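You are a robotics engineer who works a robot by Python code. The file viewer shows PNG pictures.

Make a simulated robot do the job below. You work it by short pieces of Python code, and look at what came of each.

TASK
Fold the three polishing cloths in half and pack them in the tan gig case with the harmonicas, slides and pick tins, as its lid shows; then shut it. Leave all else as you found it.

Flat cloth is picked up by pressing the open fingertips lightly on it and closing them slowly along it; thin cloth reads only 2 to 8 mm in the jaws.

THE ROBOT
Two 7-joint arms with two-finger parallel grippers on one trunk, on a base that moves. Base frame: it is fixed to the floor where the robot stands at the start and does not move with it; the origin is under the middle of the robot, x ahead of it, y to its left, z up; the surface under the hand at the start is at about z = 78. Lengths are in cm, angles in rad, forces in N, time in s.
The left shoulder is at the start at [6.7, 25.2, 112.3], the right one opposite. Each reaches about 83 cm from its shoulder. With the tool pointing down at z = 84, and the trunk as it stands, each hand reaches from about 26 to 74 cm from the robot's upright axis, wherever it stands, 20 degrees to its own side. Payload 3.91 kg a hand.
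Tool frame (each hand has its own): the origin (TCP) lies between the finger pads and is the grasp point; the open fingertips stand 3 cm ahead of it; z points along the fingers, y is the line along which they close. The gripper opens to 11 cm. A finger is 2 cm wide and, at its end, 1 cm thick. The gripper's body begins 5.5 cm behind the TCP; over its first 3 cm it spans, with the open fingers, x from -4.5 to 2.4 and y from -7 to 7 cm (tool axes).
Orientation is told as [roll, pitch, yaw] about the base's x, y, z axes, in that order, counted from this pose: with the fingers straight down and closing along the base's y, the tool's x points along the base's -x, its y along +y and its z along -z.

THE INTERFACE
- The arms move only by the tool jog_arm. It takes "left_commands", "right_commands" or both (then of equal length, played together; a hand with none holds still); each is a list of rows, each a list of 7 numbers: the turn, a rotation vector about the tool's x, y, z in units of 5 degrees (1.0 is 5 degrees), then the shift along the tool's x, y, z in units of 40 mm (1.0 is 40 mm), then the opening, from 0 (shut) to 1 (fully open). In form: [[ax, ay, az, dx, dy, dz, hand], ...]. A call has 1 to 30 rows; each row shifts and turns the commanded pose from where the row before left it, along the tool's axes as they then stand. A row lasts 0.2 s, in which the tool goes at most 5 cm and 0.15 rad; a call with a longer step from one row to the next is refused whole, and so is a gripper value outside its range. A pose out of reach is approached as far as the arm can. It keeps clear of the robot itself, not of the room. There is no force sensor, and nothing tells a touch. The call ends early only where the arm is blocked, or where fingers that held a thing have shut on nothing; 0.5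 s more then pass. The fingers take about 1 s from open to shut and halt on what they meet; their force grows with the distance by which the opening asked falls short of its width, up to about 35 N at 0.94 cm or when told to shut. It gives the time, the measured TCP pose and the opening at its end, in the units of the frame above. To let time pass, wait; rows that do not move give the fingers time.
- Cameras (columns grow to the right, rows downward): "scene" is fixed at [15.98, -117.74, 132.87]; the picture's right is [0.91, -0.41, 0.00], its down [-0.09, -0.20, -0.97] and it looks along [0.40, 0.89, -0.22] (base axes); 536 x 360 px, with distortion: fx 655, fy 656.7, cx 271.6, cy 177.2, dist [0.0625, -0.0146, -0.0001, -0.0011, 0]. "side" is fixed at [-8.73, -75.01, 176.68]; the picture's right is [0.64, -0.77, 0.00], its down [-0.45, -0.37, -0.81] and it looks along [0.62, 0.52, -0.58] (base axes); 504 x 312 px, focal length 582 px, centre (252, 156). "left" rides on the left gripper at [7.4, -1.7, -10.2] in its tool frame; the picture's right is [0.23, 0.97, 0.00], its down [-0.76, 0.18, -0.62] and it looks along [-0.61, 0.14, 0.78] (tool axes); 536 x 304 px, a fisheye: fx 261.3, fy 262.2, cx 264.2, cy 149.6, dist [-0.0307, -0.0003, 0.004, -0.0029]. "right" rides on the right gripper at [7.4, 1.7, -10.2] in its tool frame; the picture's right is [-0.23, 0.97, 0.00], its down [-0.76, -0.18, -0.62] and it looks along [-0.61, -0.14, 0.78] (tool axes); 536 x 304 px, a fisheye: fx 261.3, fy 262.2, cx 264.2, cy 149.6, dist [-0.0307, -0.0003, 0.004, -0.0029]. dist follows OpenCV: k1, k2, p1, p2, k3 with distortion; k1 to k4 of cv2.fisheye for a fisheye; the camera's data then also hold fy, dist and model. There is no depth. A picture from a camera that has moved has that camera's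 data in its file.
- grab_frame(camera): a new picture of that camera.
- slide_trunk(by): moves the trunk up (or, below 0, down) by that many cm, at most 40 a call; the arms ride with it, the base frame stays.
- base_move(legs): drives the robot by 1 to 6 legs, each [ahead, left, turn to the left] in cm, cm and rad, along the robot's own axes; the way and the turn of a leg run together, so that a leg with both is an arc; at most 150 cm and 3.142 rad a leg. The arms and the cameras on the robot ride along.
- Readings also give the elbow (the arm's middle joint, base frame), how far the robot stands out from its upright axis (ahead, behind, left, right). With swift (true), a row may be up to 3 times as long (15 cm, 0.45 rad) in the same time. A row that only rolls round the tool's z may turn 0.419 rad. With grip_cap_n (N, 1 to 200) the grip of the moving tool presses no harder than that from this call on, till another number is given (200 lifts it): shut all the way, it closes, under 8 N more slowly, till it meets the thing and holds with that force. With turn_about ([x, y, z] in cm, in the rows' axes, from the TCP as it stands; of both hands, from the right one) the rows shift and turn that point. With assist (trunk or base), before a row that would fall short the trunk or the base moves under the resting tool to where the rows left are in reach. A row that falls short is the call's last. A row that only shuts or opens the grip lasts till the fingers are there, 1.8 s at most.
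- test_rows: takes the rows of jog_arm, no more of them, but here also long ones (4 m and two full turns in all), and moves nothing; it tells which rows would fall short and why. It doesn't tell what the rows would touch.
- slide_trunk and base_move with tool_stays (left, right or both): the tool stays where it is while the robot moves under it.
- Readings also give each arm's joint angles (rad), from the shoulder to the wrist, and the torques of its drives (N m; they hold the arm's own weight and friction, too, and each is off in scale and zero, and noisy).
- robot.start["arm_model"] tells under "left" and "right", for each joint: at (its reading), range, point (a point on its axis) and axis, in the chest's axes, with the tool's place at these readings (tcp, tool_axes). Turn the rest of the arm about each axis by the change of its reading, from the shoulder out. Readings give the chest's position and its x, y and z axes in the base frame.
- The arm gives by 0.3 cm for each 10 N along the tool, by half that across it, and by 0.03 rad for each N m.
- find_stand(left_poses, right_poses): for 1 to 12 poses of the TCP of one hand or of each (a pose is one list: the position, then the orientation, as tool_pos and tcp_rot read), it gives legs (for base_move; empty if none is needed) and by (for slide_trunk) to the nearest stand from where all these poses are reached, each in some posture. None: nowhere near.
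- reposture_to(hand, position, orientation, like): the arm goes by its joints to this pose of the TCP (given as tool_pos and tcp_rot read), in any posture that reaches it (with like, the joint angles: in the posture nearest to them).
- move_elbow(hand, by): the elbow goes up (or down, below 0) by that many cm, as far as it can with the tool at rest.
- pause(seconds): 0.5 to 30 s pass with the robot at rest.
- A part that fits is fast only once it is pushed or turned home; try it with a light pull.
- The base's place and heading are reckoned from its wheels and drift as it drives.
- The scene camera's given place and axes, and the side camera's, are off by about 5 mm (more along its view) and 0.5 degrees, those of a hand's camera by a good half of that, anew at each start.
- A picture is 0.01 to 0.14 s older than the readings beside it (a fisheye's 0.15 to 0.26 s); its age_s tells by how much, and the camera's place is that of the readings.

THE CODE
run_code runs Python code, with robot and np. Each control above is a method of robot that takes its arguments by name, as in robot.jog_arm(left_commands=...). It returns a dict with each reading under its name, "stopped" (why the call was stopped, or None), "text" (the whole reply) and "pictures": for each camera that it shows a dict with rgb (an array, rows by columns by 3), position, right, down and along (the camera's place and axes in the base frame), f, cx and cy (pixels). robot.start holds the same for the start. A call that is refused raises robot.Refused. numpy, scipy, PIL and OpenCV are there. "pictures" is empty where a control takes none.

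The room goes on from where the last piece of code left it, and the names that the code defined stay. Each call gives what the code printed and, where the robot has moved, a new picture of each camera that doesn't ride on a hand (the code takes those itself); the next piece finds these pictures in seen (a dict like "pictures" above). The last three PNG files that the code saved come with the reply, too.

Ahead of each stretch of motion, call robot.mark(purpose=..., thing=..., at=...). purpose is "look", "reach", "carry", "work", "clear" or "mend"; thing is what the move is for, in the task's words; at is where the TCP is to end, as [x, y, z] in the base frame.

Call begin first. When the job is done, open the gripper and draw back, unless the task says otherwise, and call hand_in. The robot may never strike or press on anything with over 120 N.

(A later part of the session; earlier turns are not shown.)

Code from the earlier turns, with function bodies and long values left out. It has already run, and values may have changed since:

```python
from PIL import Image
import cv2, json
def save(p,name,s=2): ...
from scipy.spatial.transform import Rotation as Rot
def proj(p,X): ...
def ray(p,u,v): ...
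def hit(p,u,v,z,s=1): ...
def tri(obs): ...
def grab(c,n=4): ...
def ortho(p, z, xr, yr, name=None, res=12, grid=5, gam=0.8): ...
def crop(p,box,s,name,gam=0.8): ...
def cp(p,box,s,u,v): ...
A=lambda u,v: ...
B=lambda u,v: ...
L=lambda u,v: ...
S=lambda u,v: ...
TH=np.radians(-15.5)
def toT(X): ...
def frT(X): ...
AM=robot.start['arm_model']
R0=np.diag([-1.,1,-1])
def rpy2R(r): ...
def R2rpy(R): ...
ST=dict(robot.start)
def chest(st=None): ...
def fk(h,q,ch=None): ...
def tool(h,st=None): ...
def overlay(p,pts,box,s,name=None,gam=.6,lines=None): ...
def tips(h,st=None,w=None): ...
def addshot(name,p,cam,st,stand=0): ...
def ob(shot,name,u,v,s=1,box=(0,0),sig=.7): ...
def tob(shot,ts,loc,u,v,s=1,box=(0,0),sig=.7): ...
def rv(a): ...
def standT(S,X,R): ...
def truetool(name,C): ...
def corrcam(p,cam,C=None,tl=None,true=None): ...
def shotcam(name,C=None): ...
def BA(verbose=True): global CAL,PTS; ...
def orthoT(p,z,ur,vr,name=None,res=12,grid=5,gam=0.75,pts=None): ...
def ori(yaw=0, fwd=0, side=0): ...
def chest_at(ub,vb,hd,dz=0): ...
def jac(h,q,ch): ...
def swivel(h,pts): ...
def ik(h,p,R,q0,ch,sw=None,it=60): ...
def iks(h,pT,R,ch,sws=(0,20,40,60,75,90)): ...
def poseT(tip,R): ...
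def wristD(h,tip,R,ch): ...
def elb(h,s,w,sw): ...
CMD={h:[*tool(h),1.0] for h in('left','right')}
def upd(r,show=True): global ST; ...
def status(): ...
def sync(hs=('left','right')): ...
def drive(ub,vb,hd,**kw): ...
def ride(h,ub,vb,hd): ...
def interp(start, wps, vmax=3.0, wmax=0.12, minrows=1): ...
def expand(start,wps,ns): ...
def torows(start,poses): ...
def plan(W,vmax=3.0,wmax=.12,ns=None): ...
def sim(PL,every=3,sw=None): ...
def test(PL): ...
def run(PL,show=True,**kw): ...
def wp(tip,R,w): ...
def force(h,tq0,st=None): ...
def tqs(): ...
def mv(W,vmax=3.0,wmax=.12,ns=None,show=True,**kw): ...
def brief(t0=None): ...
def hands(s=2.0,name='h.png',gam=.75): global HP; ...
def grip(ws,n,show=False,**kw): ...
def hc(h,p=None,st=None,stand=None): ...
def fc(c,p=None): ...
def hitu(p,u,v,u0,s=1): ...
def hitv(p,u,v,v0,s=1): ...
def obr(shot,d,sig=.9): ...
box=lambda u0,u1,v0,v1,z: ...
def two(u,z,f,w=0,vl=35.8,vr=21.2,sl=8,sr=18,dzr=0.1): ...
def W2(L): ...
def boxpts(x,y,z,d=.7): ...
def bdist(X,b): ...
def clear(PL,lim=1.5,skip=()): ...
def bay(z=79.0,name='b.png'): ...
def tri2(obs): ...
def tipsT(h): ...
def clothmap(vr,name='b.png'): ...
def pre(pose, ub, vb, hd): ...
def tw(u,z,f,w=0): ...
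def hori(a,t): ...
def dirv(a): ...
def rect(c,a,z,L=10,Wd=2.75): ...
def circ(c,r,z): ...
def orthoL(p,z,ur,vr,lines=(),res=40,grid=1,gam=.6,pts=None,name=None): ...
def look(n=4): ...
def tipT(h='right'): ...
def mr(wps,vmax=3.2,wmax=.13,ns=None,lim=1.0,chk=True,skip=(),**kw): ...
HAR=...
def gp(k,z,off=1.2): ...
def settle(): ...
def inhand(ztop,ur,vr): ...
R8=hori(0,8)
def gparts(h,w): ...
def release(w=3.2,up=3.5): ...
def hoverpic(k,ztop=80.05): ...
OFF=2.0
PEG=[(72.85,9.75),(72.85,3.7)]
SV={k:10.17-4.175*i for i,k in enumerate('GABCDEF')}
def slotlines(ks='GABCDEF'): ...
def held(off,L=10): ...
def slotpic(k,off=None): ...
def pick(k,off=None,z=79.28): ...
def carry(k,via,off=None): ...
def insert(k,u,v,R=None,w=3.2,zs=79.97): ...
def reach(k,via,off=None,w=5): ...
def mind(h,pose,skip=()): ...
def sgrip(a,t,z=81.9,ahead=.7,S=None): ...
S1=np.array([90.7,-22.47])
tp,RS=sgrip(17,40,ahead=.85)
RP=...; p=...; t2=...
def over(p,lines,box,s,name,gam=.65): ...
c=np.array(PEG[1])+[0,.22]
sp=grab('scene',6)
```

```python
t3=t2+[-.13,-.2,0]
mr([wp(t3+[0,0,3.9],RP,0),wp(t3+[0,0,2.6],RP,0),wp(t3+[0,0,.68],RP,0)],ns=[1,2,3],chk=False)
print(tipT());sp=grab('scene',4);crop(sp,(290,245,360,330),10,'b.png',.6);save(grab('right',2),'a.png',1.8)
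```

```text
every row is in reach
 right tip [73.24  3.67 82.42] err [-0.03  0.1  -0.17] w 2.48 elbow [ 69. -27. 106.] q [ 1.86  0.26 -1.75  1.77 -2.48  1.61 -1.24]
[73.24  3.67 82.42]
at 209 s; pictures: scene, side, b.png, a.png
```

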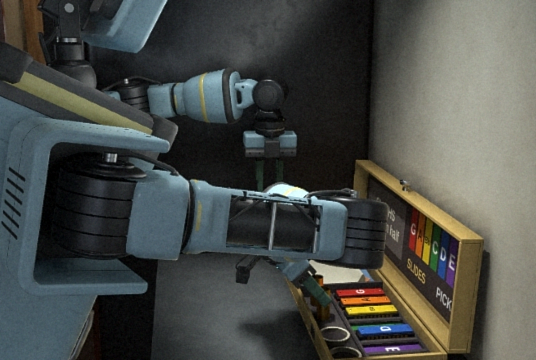

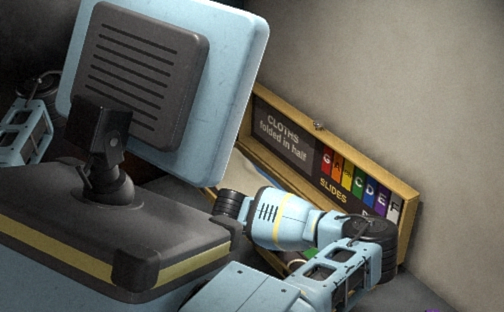

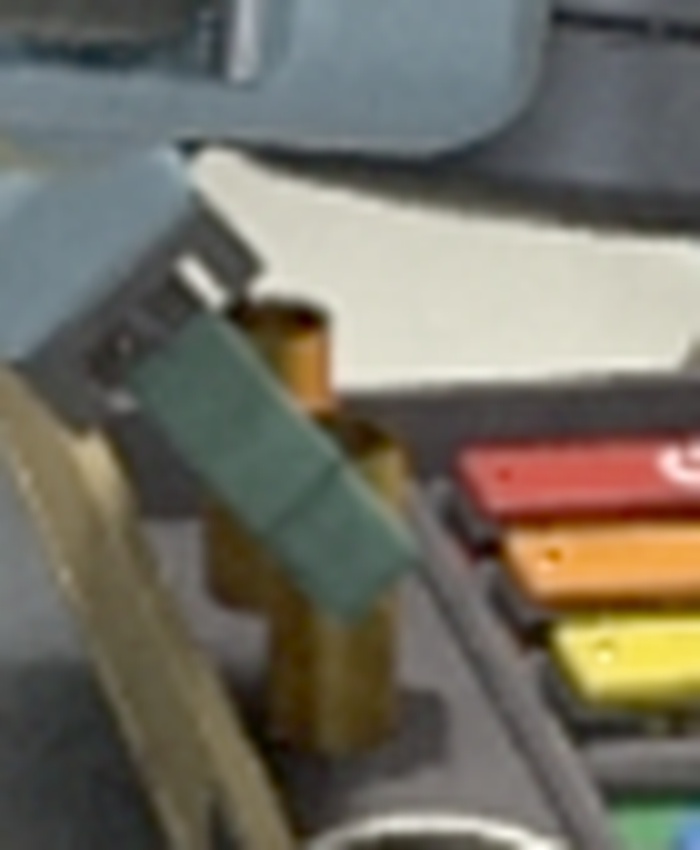

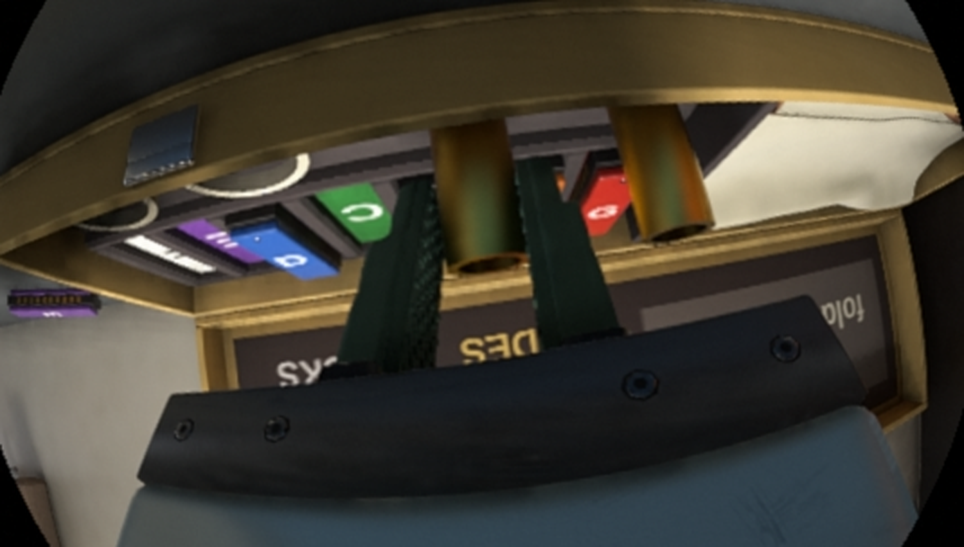

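```python
RING={1:np.array([72.95,-4.8]),2:np.array([72.85,-12.3])}
over(p,[circ(RING[k],r,z) for k in RING for r,z in((2.9,79.9),(2.5,79.9))],(20,10,190,110),5,'c.png')
TIN={1:np.array([46.9,-40.9]),2:np.array([72.3,-39.6])}
robot.mark(purpose='clear',thing='slide',at=poseT(t3+[-2.4,-.3,4.2],RP).tolist())
mr([wp(t3+[0,0,.68],RP,3.8),wp(t3+[-2.4,-.3,4.2],RP,4.2)],ns=[2,2],chk=False,grip_cap_n=200)
RTN=hori(0,4)
robot.mark(purpose='reach',thing='pick tin',at=poseT([*TIN[2],79.3],RTN).tolist())
if mr([wp([71.3,-8,86.8],hori(6,30),5),wp([72,-28,86],hori(2,10),6.5),wp([*TIN[2],83],RTN,7)],vmax=3.8,lim=2):
    settle();p=look();save(p,'b.png',1.8)
    orthoL(p,80.3,(66,80),(-47,-32),lines=[circ(TIN[2],2.35,80.3),circ(TIN[2],2.35,78.15)],res=50,name='a.png')
```

```text
every row is in reach
 right tip [70.83  3.35 85.94] err [-0.03  0.09 -0.16] w 4.18 elbow [ 69. -26. 107.] q [ 1.9   0.24 -1.71  1.86 -2.41  1.72 -1.2 ]
every row is in reach
 right tip [ 72.07 -39.52  82.84] err [-0.23  0.08 -0.16] w 6.88 elbow [ 54. -65. 112.] q [ 1.77  1.58 -1.56  2.22 -1.8   1.32 -2.03]
at 214 s; pictures: scene, side, c.png, b.png, a.png
```

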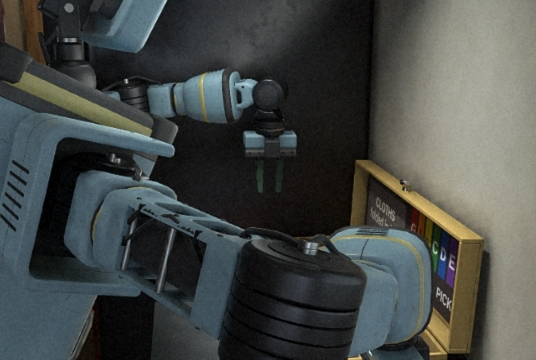

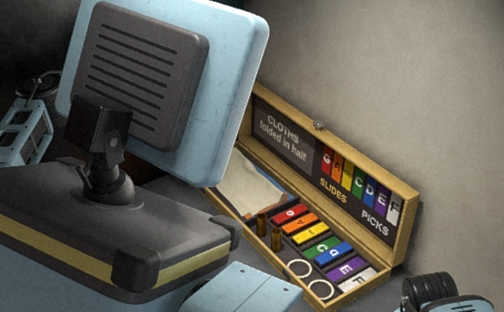

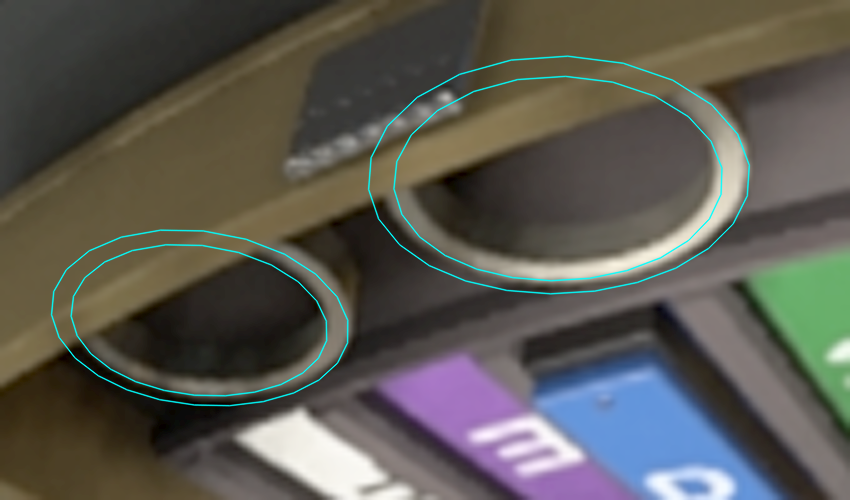

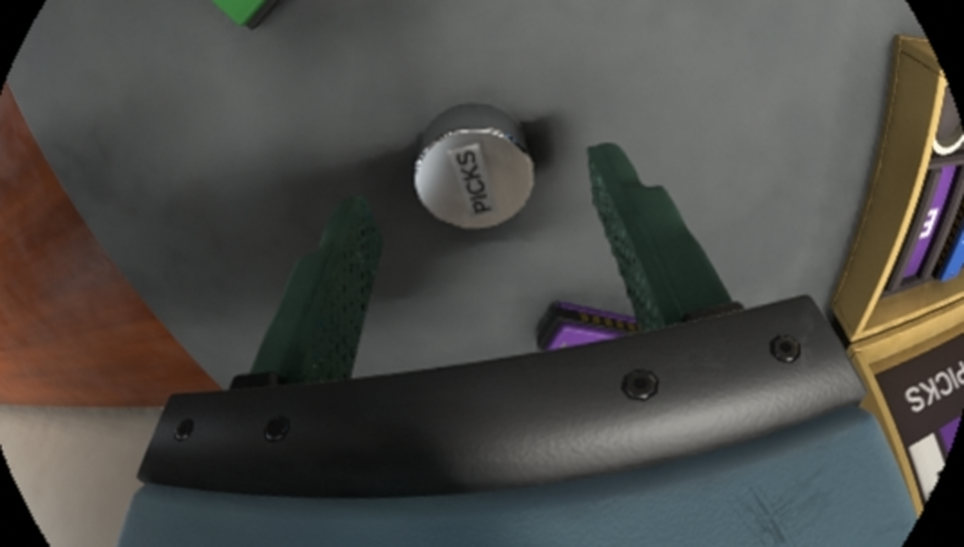

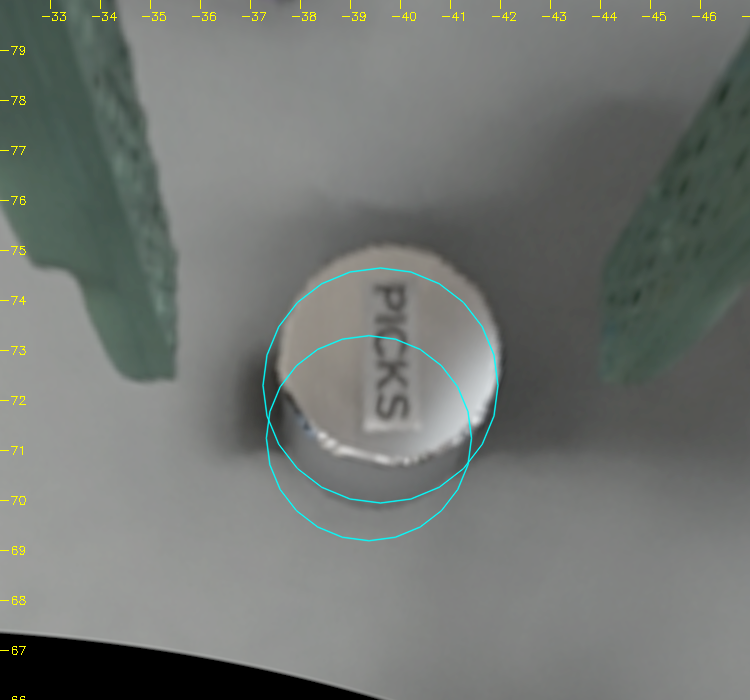

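```python
TIN[2]=np.array([72.95,-39.77])
def tinpick(k,R,du=.15):
    mr([wp([TIN[k][0]+du,TIN[k][1]-.05,79.42],R,5.8)],ns=[4],chk=False);grip({'right':0},1);w=ST['right_gripper_width'];print('w',w,tipT());return 4.2<w<4.8
def ringpic(k,tz0):
    settle();p=look();t=tipT();zb=t[2]-(tz0-78.15);print('tip',t,'bottom z',zb);save(p,'b.png',1.8)
    orthoL(p,79.7,(66,82),(RING[k][1]-8,RING[k][1]+8),lines=[circ(RING[k],2.5,79.7),circ(RING[k],2.85,79.7),circ(RING[k],2.23,zb),circ(RING[k],2.23,zb+2.1)],res=55,name='a.png');return p
if tinpick(2,RTN):
    tz0=tipT()[2];p0,R,_=CMD['right']
    robot.mark(purpose='carry',thing='pick tin',at=poseT([*RING[1],80.1],RTN).tolist())
    if mr([[p0+[0,0,3.2],R,0],wp([73,-30,85],RTN,0),wp([73,-16,85],RTN,0),wp([73,-7.5,84.2],RTN,0),wp([*RING[1],82.4],RTN,0)],vmax=3.4,lim=1.5): p=ringpic(1,tz0)
```

```text
every row is in reach
 right tip [ 72.96 -39.77  79.2 ] err [-0.14  0.05 -0.22] w 5.78 elbow [ 55. -64. 111.] q [ 1.7   1.54 -1.6   2.14 -1.86  1.23 -2.03]
w 4.22 [ 72.94 -39.76  79.21]
every row is in reach
 right tip [72.84 -4.7  82.15] err [-0.11  0.1  -0.25] w 4.22 elbow [ 71. -35. 107.] q [ 1.88  0.52 -1.59  1.71 -1.81  1.49 -1.49]
tip [72.84 -4.73 82.17] bottom z 81.11000000000001
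at 220 s; pictures: scene, side, b.png, a.png
```

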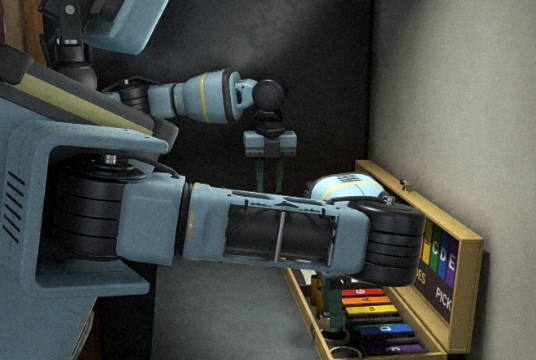

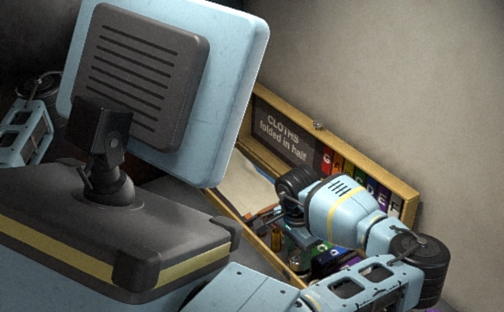

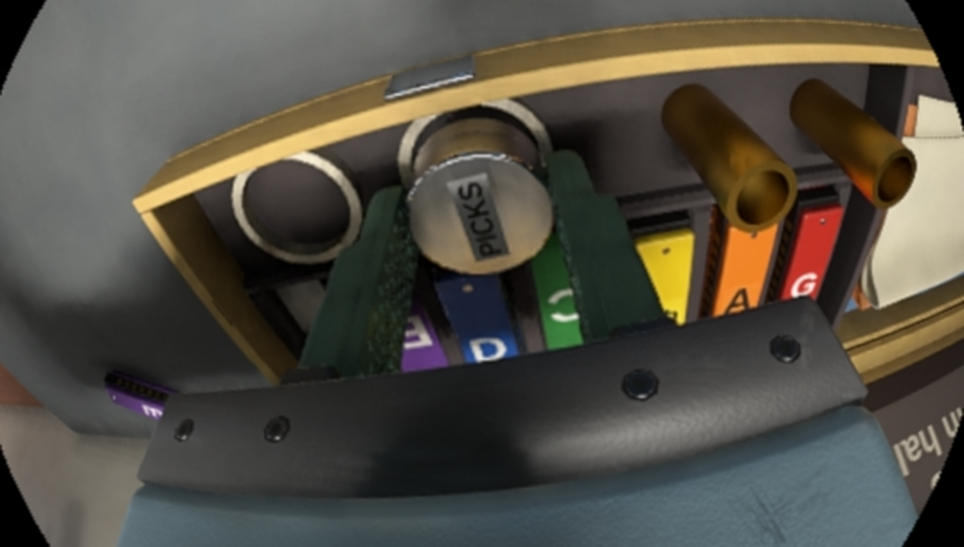

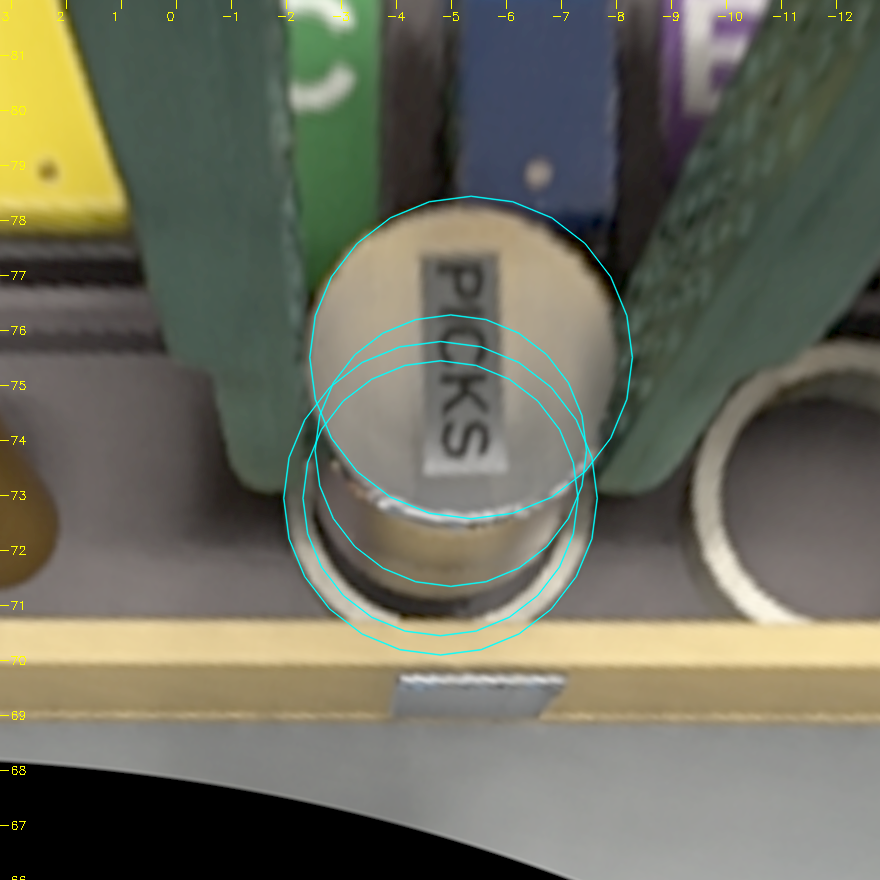

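```python
def tinset(u,v,R,zs=80.08,zok=80.15):
    mr([wp([u,v,81.4],R,0),wp([u,v,zs],R,0)],ns=[2,3],chk=False)
    z=tipT()[2]
    if z>zok: print('NOT SEATED',z);return False
    robot.mark(purpose='clear',thing='pick tin',at=(CMD['right'][0]+[0,0,3.5]).tolist())
    mr(release(5.4),ns=[2,2],chk=False);settle();save(grab('right',2),'c.png',1.8);return True
tinset(73.12,-4.86,RTN)
```

```text
every row is in reach
 right tip [73.09 -4.77 79.98] err [-0.03  0.08 -0.1 ] w 4.22 elbow [ 70. -35. 106.] q [ 1.85  0.52 -1.61  1.68 -1.84  1.46 -1.5 ]
every row is in reach
 right tip [73.05 -4.78 83.41] err [-0.08  0.07 -0.17] w 5.42 elbow [ 71. -36. 108.] q [ 1.9   0.52 -1.57  1.72 -1.79  1.51 -1.49]
at 223 s; pictures: scene, side, c.png
```

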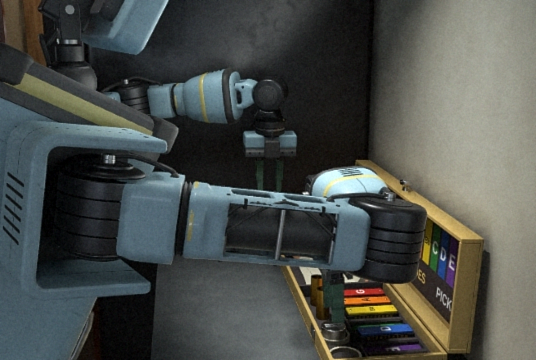

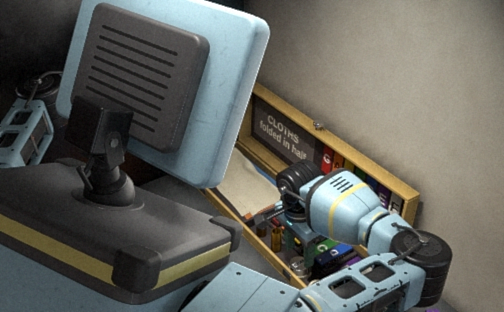

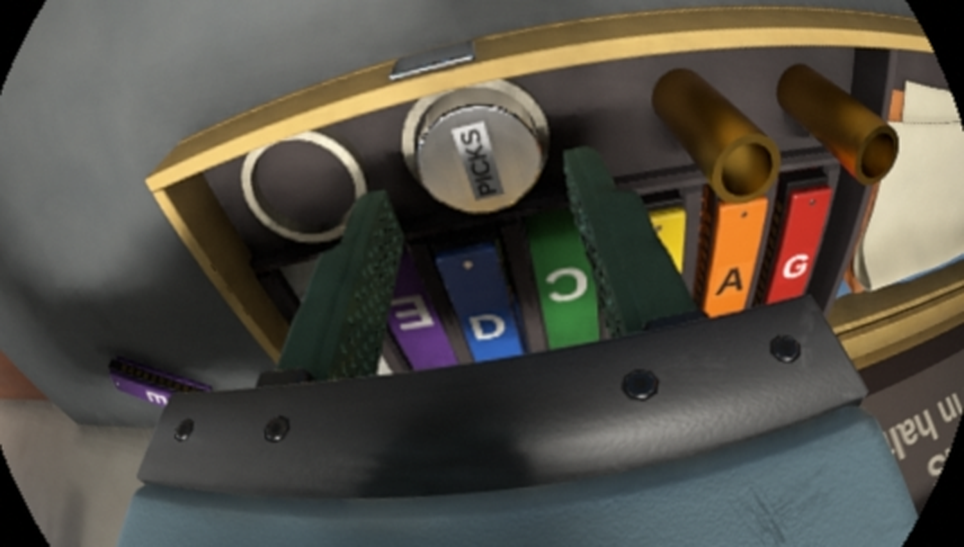

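```python
p=look()
orthoL(p,81.6,(66,90),(-22,-2),lines=[[[69,-17.2,81.6],[88,-17.2,81.6]],[[69,-17.2,78.9],[88,-17.2,78.9]],circ(RING[2],2.35,79.7),circ(RING[1],2.15,81.0)],res=40,name='a.png')
def feas(ch,tip,R,sw=0):
    q0=[1.9,1.0,-1.65,1.8,-1.8,1.3,-1.8]
    q,e,pts=ik('right',poseT(tip,R),R,q0,ch,sw);lo,hi=np.array(AM['right']['range']).T
    return (min((q-lo).min(),(hi-q).min()) if e<.1 else -e),np.linalg.norm(pts[5]-pts[1])
def hp(k): 
    R=hori(HAR[k][2],8);return [(gp(k,79.28,OFF),R),(gp(k,83,OFF),R)]
def sp_(k): return [([79.7,SV[k],80],R8),([79.7,SV[k],85],R8)]
G={'E':hp('E'),'sE':sp_('E'),'C':hp('C'),'sC':sp_('C'),'F':hp('F'),'sF':sp_('F'),'T':[([*TIN[1],79.3],RTN),([*TIN[1],83],RTN)],'r':[([*RING[2],80],RTN)]}
print(AM['right']['range'])
for su,sv in [(38,-46),(38,-50),(38,-54),(34,-54),(30,-30),(30,-36),(26,-26),(26,-30),(26,-36),(24,-24),(24,-28),(22,-30),(22,-36),(28,-22),(32,-22)]:
    hd=np.radians(25);ub=su-(6.7*np.cos(hd)+25.2*np.sin(hd));vb=sv-(6.7*np.sin(hd)-25.2*np.cos(hd));ch=chest_at(ub,vb,hd+TH)
    print((su,sv),(round(ub),round(vb)),*['%s %.2f'%(k,min(feas(ch,*a)[0] for a in v)) for k,v in G.items()])
```

```text
[[-1.15192, 2.96706], [-0.40143, 2.56563], [-2.56563, 2.56563], [0.03491, 2.51327], [-2.86234, 2.86234], [-2.00713, 2.00713], [-3.00197, 3.00197]]
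(38, -46) (21, -26) E -3.05 sE 0.53 C -10.77 sC 0.47 F -27.73 sF 0.52 T -26.07 r 0.57
(38, -50) (21, -30) E -1.07 sE 0.53 C -10.91 sC 0.28 F -30.10 sF 0.53 T -20.08 r 0.58
(38, -54) (21, -34) E 0.02 sE 0.48 C -9.58 sC -78.40 F -24.94 sF 0.53 T -14.20 r 0.58
(34, -54) (17, -34) E -3.43 sE 0.41 C -3.57 sC -25.73 F -18.61 sF 0.55 T -10.50 r 0.55
(30, -30) (13, -10) E -19.78 sE 0.57 C 0.01 sC 0.56 F -1.00 sF 0.57 T -8.38 r 0.59
(30, -36) (13, -16) E -15.79 sE 0.56 C 0.13 sC 0.57 F -7.49 sF 0.56 T -12.68 r 0.59
(26, -26) (9, -6) E -26.77 sE 0.59 C -4.08 sC 0.58 F 0.14 sF 0.59 T 0.00 r 0.61
(26, -30) (9, -10) E -23.79 sE 0.59 C 0.01 sC 0.59 F 0.07 sF 0.59 T -3.16 r 0.61
(26, -36) (9, -16) E -19.94 sE 0.58 C 0.23 sC 0.59 F -2.62 sF 0.58 T -6.54 r 0.61
(24, -24) (7, -4) E -31.21 sE 0.60 C -6.22 sC 0.59 F 0.19 sF 0.60 T 0.10 r 0.61
(24, -28) (7, -8) E -27.86 sE 0.60 C -2.09 sC 0.60 F 0.16 sF 0.60 T 0.02 r 0.61
(22, -30) (5, -10) E -29.82 sE 0.61 C -0.30 sC 0.61 F 0.17 sF 0.61 T 0.05 r 0.62
(22, -36) (5, -16) E -25.80 sE 0.61 C 0.12 sC -79.56 F 0.05 sF 0.60 T -0.66 r 0.62
(28, -22) (11, -2) E -27.85 sE 0.58 C -8.35 sC 0.58 F 0.04 sF 0.59 T 0.04 r 0.60
(32, -22) (15, -2) E -24.36 sE 0.57 C -8.97 sC 0.56 F -4.59 sF 0.58 T -1.50 r 0.59
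at 223 s; pictures: a.png
```

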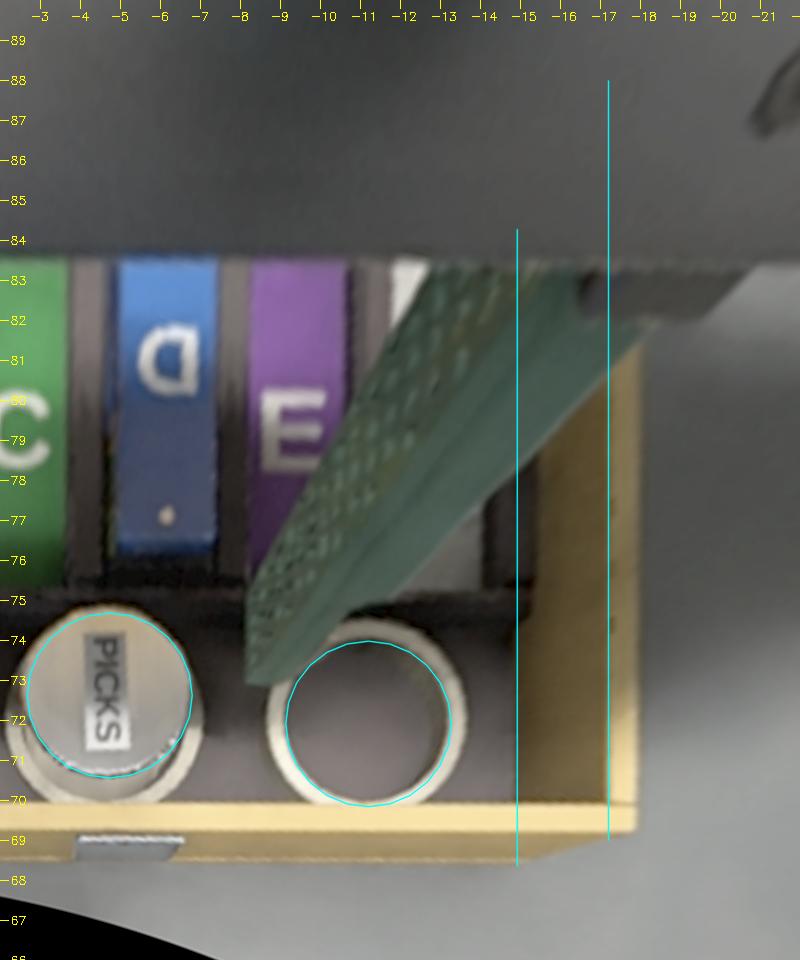

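```python
RING[2]=np.array([73.02,-12.25])
def row(ub,vb,hd,dz,sw=0):
    ch=chest_at(ub,vb,np.radians(hd)+TH,dz)
    print((ub,vb,hd,dz,sw),*['%s %.2f'%(k,min(feas(ch,*a,sw)[0] for a in v)) for k,v in G.items()])
for dz in(5,10,15,20):
    for sw in(0,25): row(21,-16,25,dz,sw)
for dz in(0,5,10):
    for st in[(7,-12,25),(6,-14,25),(10,-14,25),(13,-16,25),(10,-18,15),(12,-12,10)]: row(*st,dz)
def P6(tip,R): 
    return list(map(float,poseT(tip,R)))+list(map(float,Rot.from_matrix(R@R0.T).as_euler('xyz')))
print(P6(tipT(),tool('right')[1]),ST['right_tool_pos'] if 'right_tool_pos' in ST else list(ST.keys()))
```

```text
(21, -16, 25, 5, 0) E -10.26 sE 0.59 C -0.91 sC 0.60 F -9.15 sF 0.60 T -18.79 r 0.64
(21, -16, 25, 5, 25) E -9.20 sE 0.43 C -0.99 sC 0.47 F -11.77 sF 0.40 T -20.59 r 0.39
(21, -16, 25, 10, 0) E -11.27 sE 0.67 C 0.06 sC 0.68 F -7.46 sF 0.67 T -10.81 r 0.71
(21, -16, 25, 10, 25) E -9.60 sE 0.43 C 0.01 sC 0.45 F -6.17 sF 0.41 T -15.73 r 0.39
(21, -16, 25, 15, 0) E -12.68 sE 0.75 C 0.13 sC 0.68 F 0.04 sF 0.75 T -2.43 r 0.78
(21, -16, 25, 15, 25) E -10.67 sE 0.43 C -13.09 sC 0.44 F -13.88 sF 0.42 T -2.50 r 0.39
(21, -16, 25, 20, 0) E -14.66 sE 0.76 C 0.11 sC 0.61 F 0.04 sF 0.72 T -1.07 r 0.74
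(21, -16, 25, 20, 25) E -12.65 sE 0.43 C -15.80 sC 0.43 F -15.67 sF 0.43 T -2.13 r 0.39
(7, -12, 25, 0, 0) E -25.39 sE 0.60 C 0.07 sC 0.60 F 0.08 sF 0.60 T -1.38 r 0.61
(6, -14, 25, 0, 0) E -25.68 sE 0.60 C 0.13 sC 0.45 F 0.07 sF 0.60 T -0.97 r 0.62
(10, -14, 25, 0, 0) E -20.32 sE 0.58 C 0.16 sC 0.58 F -1.75 sF 0.58 T -6.71 r 0.60
(13, -16, 25, 0, 0) E -16.04 sE 0.56 C 0.14 sC 0.57 F -7.17 sF 0.57 T -12.24 r 0.59
(10, -18, 15, 0, 0) E -21.71 sE 0.48 C 0.30 sC -35.01 F -2.20 sF 0.60 T -2.88 r 0.62
(12, -12, 10, 0, 0) E -24.29 sE 0.58 C 0.19 sC 0.18 F 0.03 sF 0.60 T -1.95 r 0.61
(7, -12, 25, 5, 0) E -27.33 sE 0.67 C 0.05 sC 0.59 F 0.14 sF 0.67 T -1.49 r 0.69
(6, -14, 25, 5, 0) E -27.92 sE 0.68 C -2.71 sC -0.27 F 0.13 sF 0.68 T 0.04 r 0.69
(10, -14, 25, 5, 0) E -21.65 sE 0.65 C 0.06 sC 0.66 F 0.03 sF 0.66 T -4.72 r 0.68
(13, -16, 25, 5, 0) E -17.09 sE 0.64 C 0.05 sC 0.65 F -3.65 sF 0.64 T -8.23 r 0.67
(10, -18, 15, 5, 0) E -23.78 sE 0.40 C 0.35 sC -35.01 F -5.45 sF 0.59 T 0.00 r 0.65
(12, -12, 10, 5, 0) E -26.38 sE 0.53 C 0.18 sC -33.92 F 0.03 sF 0.67 T 0.02 r 0.69
(7, -12, 25, 10, 0) E -30.76 sE 0.75 C -0.79 sC 0.26 F 0.01 sF 0.74 T -4.33 r 0.77
(6, -14, 25, 10, 0) E -32.00 sE 0.64 C 0.09 sC -141.79 F -2.68 sF 0.70 T 0.14 r 0.77
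(10, -14, 25, 10, 0) E -23.73 sE 0.73 C 0.00 sC 0.58 F -1.16 sF 0.73 T 0.03 r 0.75
(13, -16, 25, 10, 0) E -18.66 sE 0.72 C -0.41 sC 0.60 F -3.70 sF 0.71 T -2.64 r 0.74
(10, -18, 15, 10, 0) E -27.62 sE -28.72 C 0.33 sC -24.89 F 0.12 sF 0.50 T 0.10 r 0.60
(12, -12, 10, 10, 0) E -30.22 sE 0.45 C 0.15 sC -40.48 F 0.19 sF 0.61 T 0.12 r 0.68
[68.89824993976424, -24.08965731305063, 86.38262905956775, 0.003999999999999976, -0.07000000000000006, -0.274] [68.9, -24.09, 86.38]
at 223 s; pictures: none, as the robot has not moved
```

```python
def fs(keys):
    ps=[P6(*a) for k in keys for a in G[k]];r=robot.find_stand(right_poses=ps);print(keys,r['text'][:400]);return r
G['T']=[([*TIN[1],79.3],hori(-25,4)),([*TIN[1],83.5],hori(-25,4))]
r=fs(['C','sC','F','sF','T','r']);r=fs(['F','sF','T','r']);r=fs(['E','sE'])
def feas2(ch,tip,R,sw=0):
    lo,hi=np.array(AM['right']['range']).T;best=(-99,None)
    for q0 in([1.9,1.0,-1.65,1.8,-1.8,1.3,-1.8],[1.9,.3,-1.65,1.2,-1.8,1.4,-1.6],[1.5,1.9,-1.4,2.3,-1.7,1.2,-2.2]):
        q,e,pts=ik('right',poseT(tip,R),R,q0,ch,sw,it=150);m=min((q-lo).min(),(hi-q).min()) if e<.1 else -e
        if m>best[0]: best=(m,q,np.linalg.norm(pts[5]-pts[1]))
    return best
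for st in[(7,-12,25),(5,-13,25),(8,-14,18),(10,-12,15),(9,-10,15),(11,-10,8)]:
    ch=chest_at(st[0],st[1],np.radians(st[2])+TH,0);print(st)
    for k in('C','sC','F','sF','T'):
        b=min([feas2(ch,*a) for a in G[k]],key=lambda x:x[0]);print('   ',k,round(b[0],2),b[1].round(2),round(b[2],1))
```

```text
['C', 'sC', 'F', 'sF', 'T', 'r'] legs: [[7.5, 15.0, 0.0]]
by: 10.0
['F', 'sF', 'T', 'r'] legs: [[7.5, 15.0, 0.0]]
by: 10.0
['E', 'sE'] legs: []
by: 0.0
(7, -12, 25)
    C 0.07 [ 2.51  1.96 -2.25  2.09 -1.87  1.3  -2.93] 37.5
    sC 0.6 [ 1.97  0.32 -1.58  0.82 -1.72  1.41 -2.19] 61.1
    F 0.08 [ 2.24  2.25 -1.96  2.43 -1.98  1.51 -1.52] 27.9
    sF 0.6 [ 1.95  0.7  -1.55  1.21 -1.74  1.41 -2.18] 56.1
    T -1.74 [ 2.32  2.   -2.08  2.51 -1.92  1.51 -1.68] 25.6
(5, -13, 25)
    C 0.09 [ 2.61  1.9  -2.34  2.04 -1.86  1.3  -2.91] 38.8
    sC 0.36 [ 1.89  0.12 -1.58  0.4  -1.7   1.3  -2.4 ] 63.9
    F 0.11 [ 2.26  2.17 -1.98  2.4  -1.96  1.51 -1.47] 28.9
    sF 0.61 [ 1.96  0.63 -1.56  1.06 -1.73  1.4  -2.26] 58.3
    T 0.01 [ 2.38  1.92 -2.12  2.5  -1.9   1.51 -1.64] 26.0
(8, -14, 18)
    C 0.07 [ 2.81  1.73 -2.49  2.13 -1.81  1.35 -2.8 ] 36.4
Traceback (most recent call last):
  File "code84", line 14, in <module>
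    b=min([feas2(ch,*a) for a in G[k]],key=lambda x:x[0]);print('   ',k,round(b[0],2),b[1].round(2),round(b[2],1))
                                                                                      ^^^^^^^^^^
AttributeError: 'NoneType' object has no attribute 'round'
at 223 s; pictures: scene, side
```

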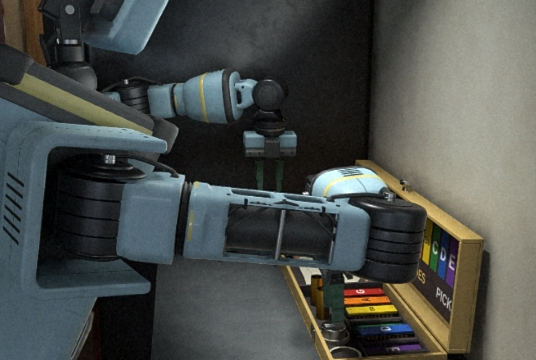

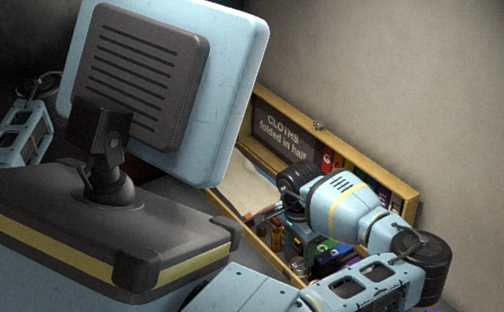

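```python
LO,HI=np.array(AM['right']['range']).T
def cont(ch,tip,R,sw=0,h='right',start=None):
    # continuation from a mid pose in front of the shoulder
    lo,hi=np.array(AM[h]['range']).T
    q=np.array([1.9,1.0,-1.65,1.7,-1.8,1.3,-1.8]) if start is None else np.array(start);p0,Ra,_,_=fk(h,q,ch);p1=poseT(tip,R);w=Rot.from_matrix(Ra.T@R).as_rotvec()
    for t in np.linspace(.2,1,5): q,e,pts=ik(h,p0+(p1-p0)*t,Ra@rv(w*t),q,ch,sw,it=12 if t<1 else 60)
    m=np.minimum(q-lo,hi-q);return (m.min() if e<.1 else -e),int(m.argmin())+1,np.linalg.norm(pts[5]-pts[1]),q
import time;t0=time.time()
for dz in(0,4,8):
  for st in[(5,-13,25),(7,-12,20),(7,-14,20),(9,-11,15),(9,-13,15),(11,-9,10),(11,-11,10),(13,-8,5)]:
    ch=chest_at(st[0],st[1],np.radians(st[2])+TH,dz);s=''
    for k in('C','sC','F','T'):
        b=min([cont(ch,*a) for a in G[k]],key=lambda x:x[0]);s+=' | %s %.2f j%d %.0f'%(k,*b[:3])
    print(dz,st,s)
print(time.time()-t0)
```

```text
0 (5, -13, 25)  | C 0.09 j7 39 | sC 0.36 j4 64 | F 0.11 j4 29 | T 0.01 j4 26
0 (7, -12, 20)  | C 0.11 j7 38 | sC 0.36 j4 64 | F 0.10 j4 29 | T 0.00 j4 26
0 (7, -14, 20)  | C 0.17 j7 38 | sC -131.84 j1 64 | F 0.07 j4 28 | T -0.54 j4 26
0 (9, -11, 15)  | C 0.11 j7 38 | sC 0.33 j2 64 | F 0.10 j4 28 | T 0.00 j4 26
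0 (9, -13, 15)  | C 0.18 j7 38 | sC -32.27 j6 58 | F 0.06 j4 27 | T -0.71 j4 26
0 (11, -9, 10)  | C 0.08 j7 39 | sC 0.31 j2 64 | F 0.11 j4 29 | T 0.01 j4 26
0 (11, -11, 10)  | C 0.15 j7 38 | sC -0.19 j2 64 | F 0.08 j4 28 | T -0.39 j4 26
0 (13, -8, 5)  | C 0.07 j7 39 | sC 0.23 j2 64 | F 0.12 j4 29 | T 0.01 j4 26
4 (5, -13, 25)  | C 0.08 j7 40 | sC -15.00 j4 62 | F 0.16 j4 30 | T 0.06 j4 27
4 (7, -12, 20)  | C 0.09 j7 40 | sC -35.18 j6 56 | F 0.15 j4 30 | T 0.05 j4 27
4 (7, -14, 20)  | C 0.16 j7 39 | sC -123.64 j1 64 | F 0.11 j4 29 | T 0.03 j4 27
4 (9, -11, 15)  | C 0.10 j7 40 | sC -33.87 j6 56 | F 0.14 j4 30 | T 0.05 j4 27
4 (9, -13, 15)  | C 0.17 j7 39 | sC -85.11 j1 38 | F 0.11 j4 29 | T 0.03 j4 27
4 (11, -9, 10)  | C 0.07 j7 40 | sC 0.15 j4 64 | F 0.16 j4 30 | T 0.06 j4 27
4 (11, -11, 10)  | C 0.14 j7 39 | sC -6.49 j2 64 | F 0.12 j4 29 | T 0.04 j4 27
4 (13, -8, 5)  | C 0.06 j7 40 | sC 0.09 j2 64 | F 0.17 j4 30 | T 0.06 j4 27
8 (5, -13, 25)  | C 0.06 j7 42 | sC -158.71 j2 64 | F 0.22 j4 32 | T 0.12 j4 29
8 (7, -12, 20)  | C 0.08 j7 42 | sC -38.30 j6 56 | F 0.21 j4 32 | T 0.11 j4 29
8 (7, -14, 20)  | C 0.14 j7 41 | sC -20.48 j4 63 | F 0.18 j4 31 | T 0.10 j4 28
8 (9, -11, 15)  | C 0.08 j7 41 | sC -12.45 j2 64 | F 0.21 j4 31 | T 0.11 j4 29
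8 (9, -13, 15)  | C 0.15 j7 41 | sC -73.85 j6 47 | F 0.17 j4 31 | T 0.10 j4 28
8 (11, -9, 10)  | C 0.05 j7 42 | sC -4.39 j4 64 | F 0.22 j4 32 | T 0.12 j4 29
8 (11, -11, 10)  | C 0.12 j7 41 | sC -29.43 j6 60 | F 0.19 j4 31 | T 0.10 j4 29
8 (13, -8, 5)  | C 0.04 j7 42 | sC -4.19 j2 64 | F 0.23 j4 32 | T 0.12 j4 29
3.0223309993743896
at 223 s; pictures: none, as the robot has not moved
```

```python
RT1=hori(0,-10)
G['T']=[([*TIN[1],79.3],RT1),([*TIN[1],83.5],RT1)];G['r']=[([*RING[2],80],RT1),([*RING[2],85],RT1)]
for st in[(6.5,-13,25),(7,-14,25),(6,-14,27),(5,-15,30),(7,-13.5,23)]:
    ch=chest_at(st[0],st[1],np.radians(st[2])+TH,0);s=''
    for k in('C','sC','F','T','r'):
        b=min([cont(ch,*a) for a in G[k]],key=lambda x:x[0]);s+=' | %s %.2f j%d %.0f'%(k,*b[:3])
    print(st,s)
for a in(40,43,46,49):
    R=hori(a,8);tp=[85,-36,83];b=cont(chest(),tp,R);PL=plan({'right':[wp([75,-20,86],hori(10,8),5),wp(tp,R,5)]},4)
    print(a,round(b[0],2),b[1],robot.test_rows(right_commands=torows(CMD['right'],PL['right']))['text'][:90])
for u in(68,66,65,64,63,62):
    R=hori(0,8);tp=[u,-42,83];b=cont(chest(),tp,R);PL=plan({'right':[wp([73,-30,86],hori(0,8),5),wp(tp,R,5)]},4)
    print(u,round(b[0],2),b[1],round(b[2],1),robot.test_rows(right_commands=torows(CMD['right'],PL['right']))['text'][:90])
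```

```text
(6.5, -13, 25)  | C 0.10 j7 37 | sC 0.61 j4 63 | F 0.07 j4 28 | T 0.14 j4 30 | r 0.42 j6 58
(7, -14, 25)  | C 0.14 j7 37 | sC 0.60 j4 63 | F 0.04 j4 27 | T 0.12 j4 29 | r 0.42 j6 58
(6, -14, 27)  | C 0.12 j7 37 | sC 0.60 j4 63 | F 0.06 j4 27 | T 0.13 j4 29 | r 0.42 j6 58
(5, -15, 30)  | C 0.12 j7 37 | sC 0.59 j4 63 | F 0.06 j4 27 | T 0.13 j4 29 | r 0.42 j6 58
(7, -13.5, 23)  | C 0.14 j7 37 | sC 0.50 j4 63 | F 0.06 j4 27 | T 0.14 j4 30 | r 0.41 j6 59
40 0.04 7 every row is in reach
43 -0.5 7 every row is in reach
46 -2.27 7 right hand would fall short: row 10 (row 10: joint 7 at its end (1 is at the shoulder); sh
49 -4.03 7 right hand would fall short: row 10 (row 10: joint 7 at its end (1 is at the shoulder); sh
68 0.12 4 29.0 every row is in reach
66 0.05 4 27.2 every row is in reach
65 0.02 4 26.2 every row is in reach
64 -0.46 4 25.6 right hand would fall short: row 11 (row 11: joint 4 at its end (1 is at the shoulder); sh
63 -1.91 4 25.6 right hand would fall short: row 11 (row 11: joint 4 at its end (1 is at the shoulder); sh
62 -3.37 4 25.6 right hand would fall short: row 11, 12 (row 11: joint 4 at its end (1 is at the shoulder)
at 223 s; pictures: scene, side
```

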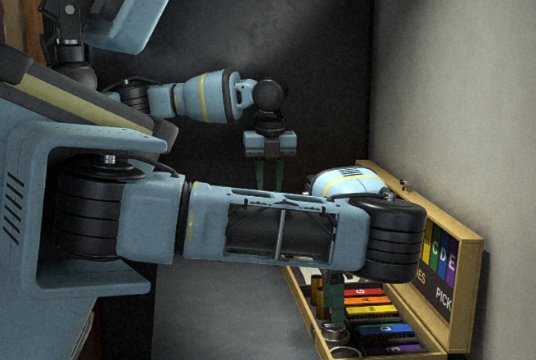

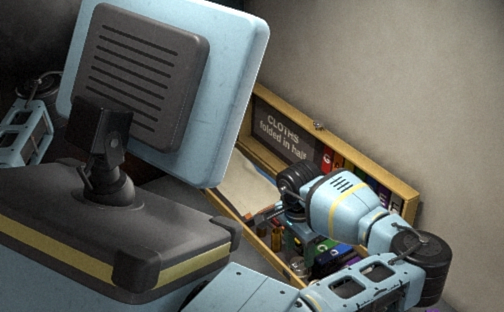

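```python
NS=(6.5,-13.3,25.9)
RC=hori(HAR['C'][2],8)
robot.mark(purpose='reach',thing='C harmonica',at=poseT(gp('C',79.28,OFF),RC).tolist())
tgt=pre(wp(gp('C',83.3,OFF),RC,5),*NS);print(toT(tgt[0]))
if mr([wp([72.5,-9,85.3],hori(2,5),5.3),wp([72,-28,85.3],hori(13,7),5),tgt],vmax=3.8,lim=2):
    drive(*NS);STAND=7
    hoverpic('C')
```

```text
[ 71.88 -50.03  86.27]
every row is in reach
 right tip [ 72.03 -49.75  83.1 ] err [-0.23  0.1  -0.2 ] w 5.14 elbow [ 45. -68. 114.] q [ 1.83  1.88 -1.65  2.14 -1.72  1.15 -2.83]
t 228.1 base [  6.24 -13.39] 26.0 chest [ 10.53 -11.24 113.32] out [67.0, 30.0, 47.0, 64.0]
  left tcp [51.2  33.61 99.96] tip [51.2  33.82 96.97] err [0. 0. 0.] 0.0 w 2.94 elbow [ 21.4  38.7 115.6] sw -1 
     q [2.162, 0.559, -1.545, 1.312, 1.571, -1.696, -1.267] tq [19.84, 0.46, 7.3, 0.24, -0.13, 0.11, 0.06]
  right tcp [ 57.18 -47.18  86.12] tip [ 57.55 -47.    83.15] err [0. 0. 0.] 0.0 w 5.14 elbow [ 30.8 -65.6 113.8] sw 13 
     q [1.831, 1.881, -1.649, 2.147, -1.717, 1.152, -2.831] tq [4.18, 2.93, 6.32, 1.37, -0.02, -0.05, -0.05]
at 229 s; pictures: scene, side, a.png, b.png
```

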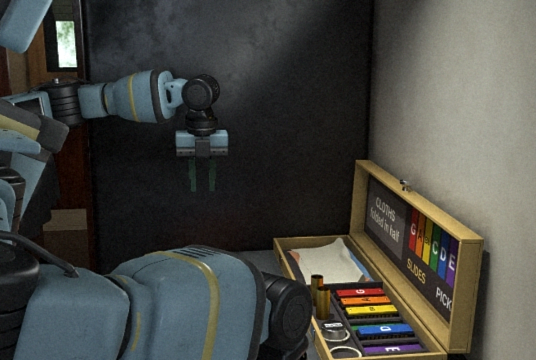

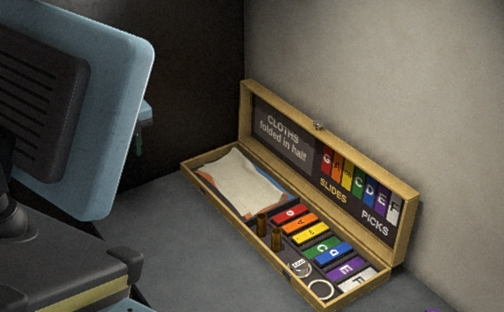

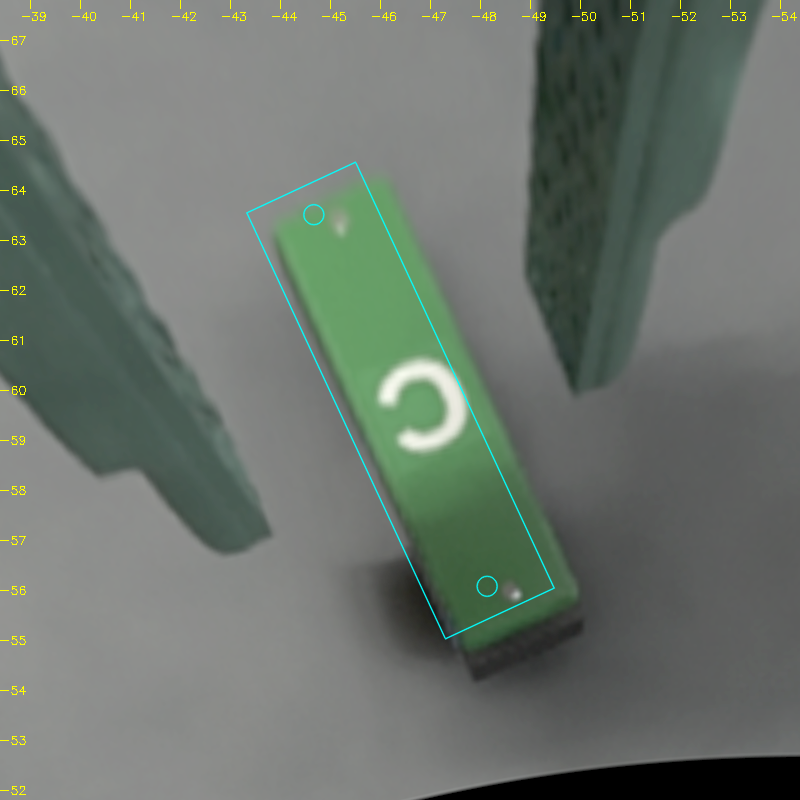

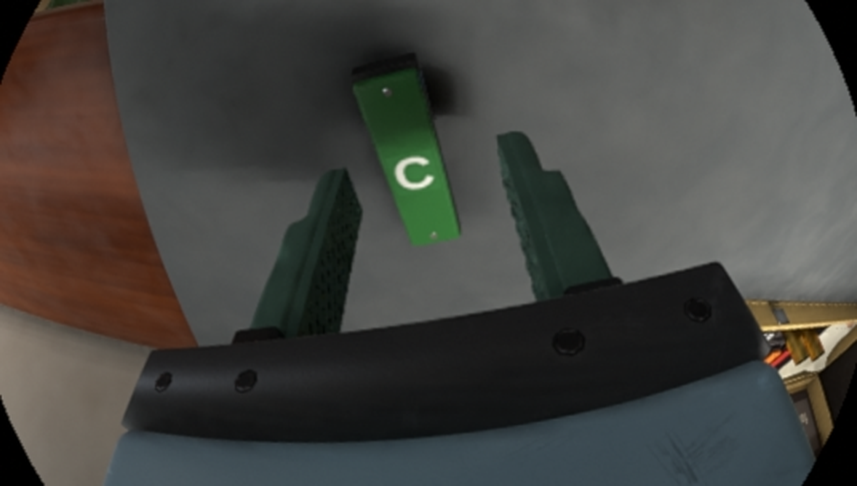

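```python
HAR['C']=(59.78,-46.93,25.0)
if pick('C'): carry('C',[wp([65,-40,85.4],hori(16,8),0),wp([76,-20,85.6],hori(4,8),0),wp([79.6,-9,85.3],R8,0)])
```

```text
every row is in reach
 right tip [ 57.93 -47.73  79.28] err [-0.03  0.03 -0.  ] w 4.22 elbow [ 32. -65. 114.] q [ 1.77  1.84 -1.72  2.08 -1.76  1.03 -2.84]
w 2.6 [ 57.93 -47.76  79.28]
every row is in reach
 right tip [79.96 -2.35 82.73] err [-0.05 -0.01  0.03] w 2.6 elbow [ 55. -24. 108.] q [ 1.92  0.26 -1.53  0.67 -1.76  1.37 -2.26]
tip [79.93 -2.32 82.7 ]
at 235 s; pictures: scene, side, a.png
```

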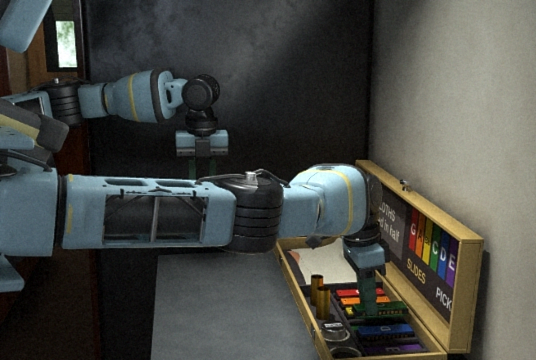

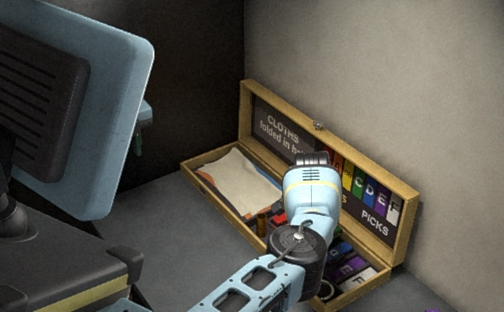

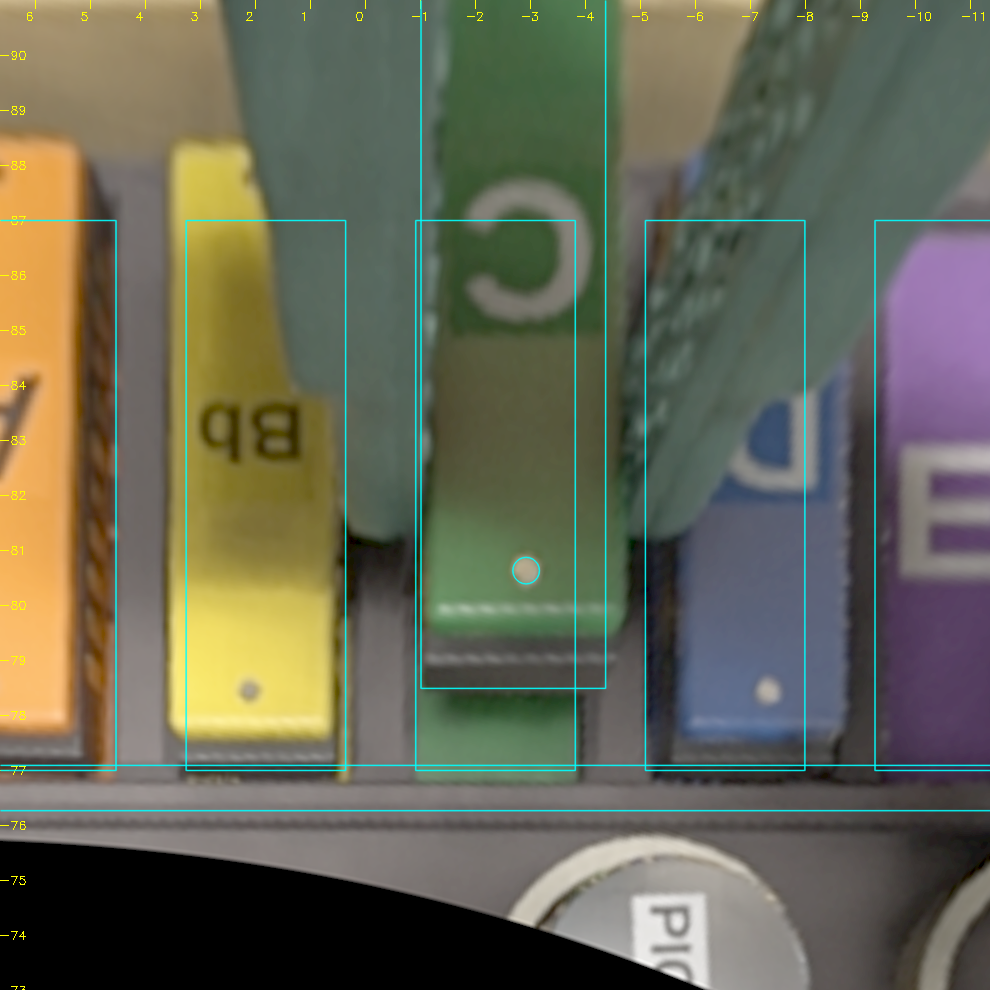

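```python
if insert('C',79.8,-2.4,zs=80.02):
    settle();p=look();orthoL(p,80.85,(74,90),(-18,13),res=32,name='a.png')
```

```text
every row is in reach
 right tip [79.79 -2.45 80.12] err [-0.02 -0.07  0.1 ] w 2.6 elbow [ 55. -24. 107.] q [ 1.88  0.24 -1.54  0.64 -1.77  1.33 -2.27]
every row is in reach
 right tip [79.79 -2.41 83.53] err [-0.01 -0.01  0.01] w 3.2 elbow [ 55. -24. 108.] q [ 1.93  0.26 -1.54  0.69 -1.76  1.39 -2.25]
at 239 s; pictures: scene, side, c.png, a.png
```

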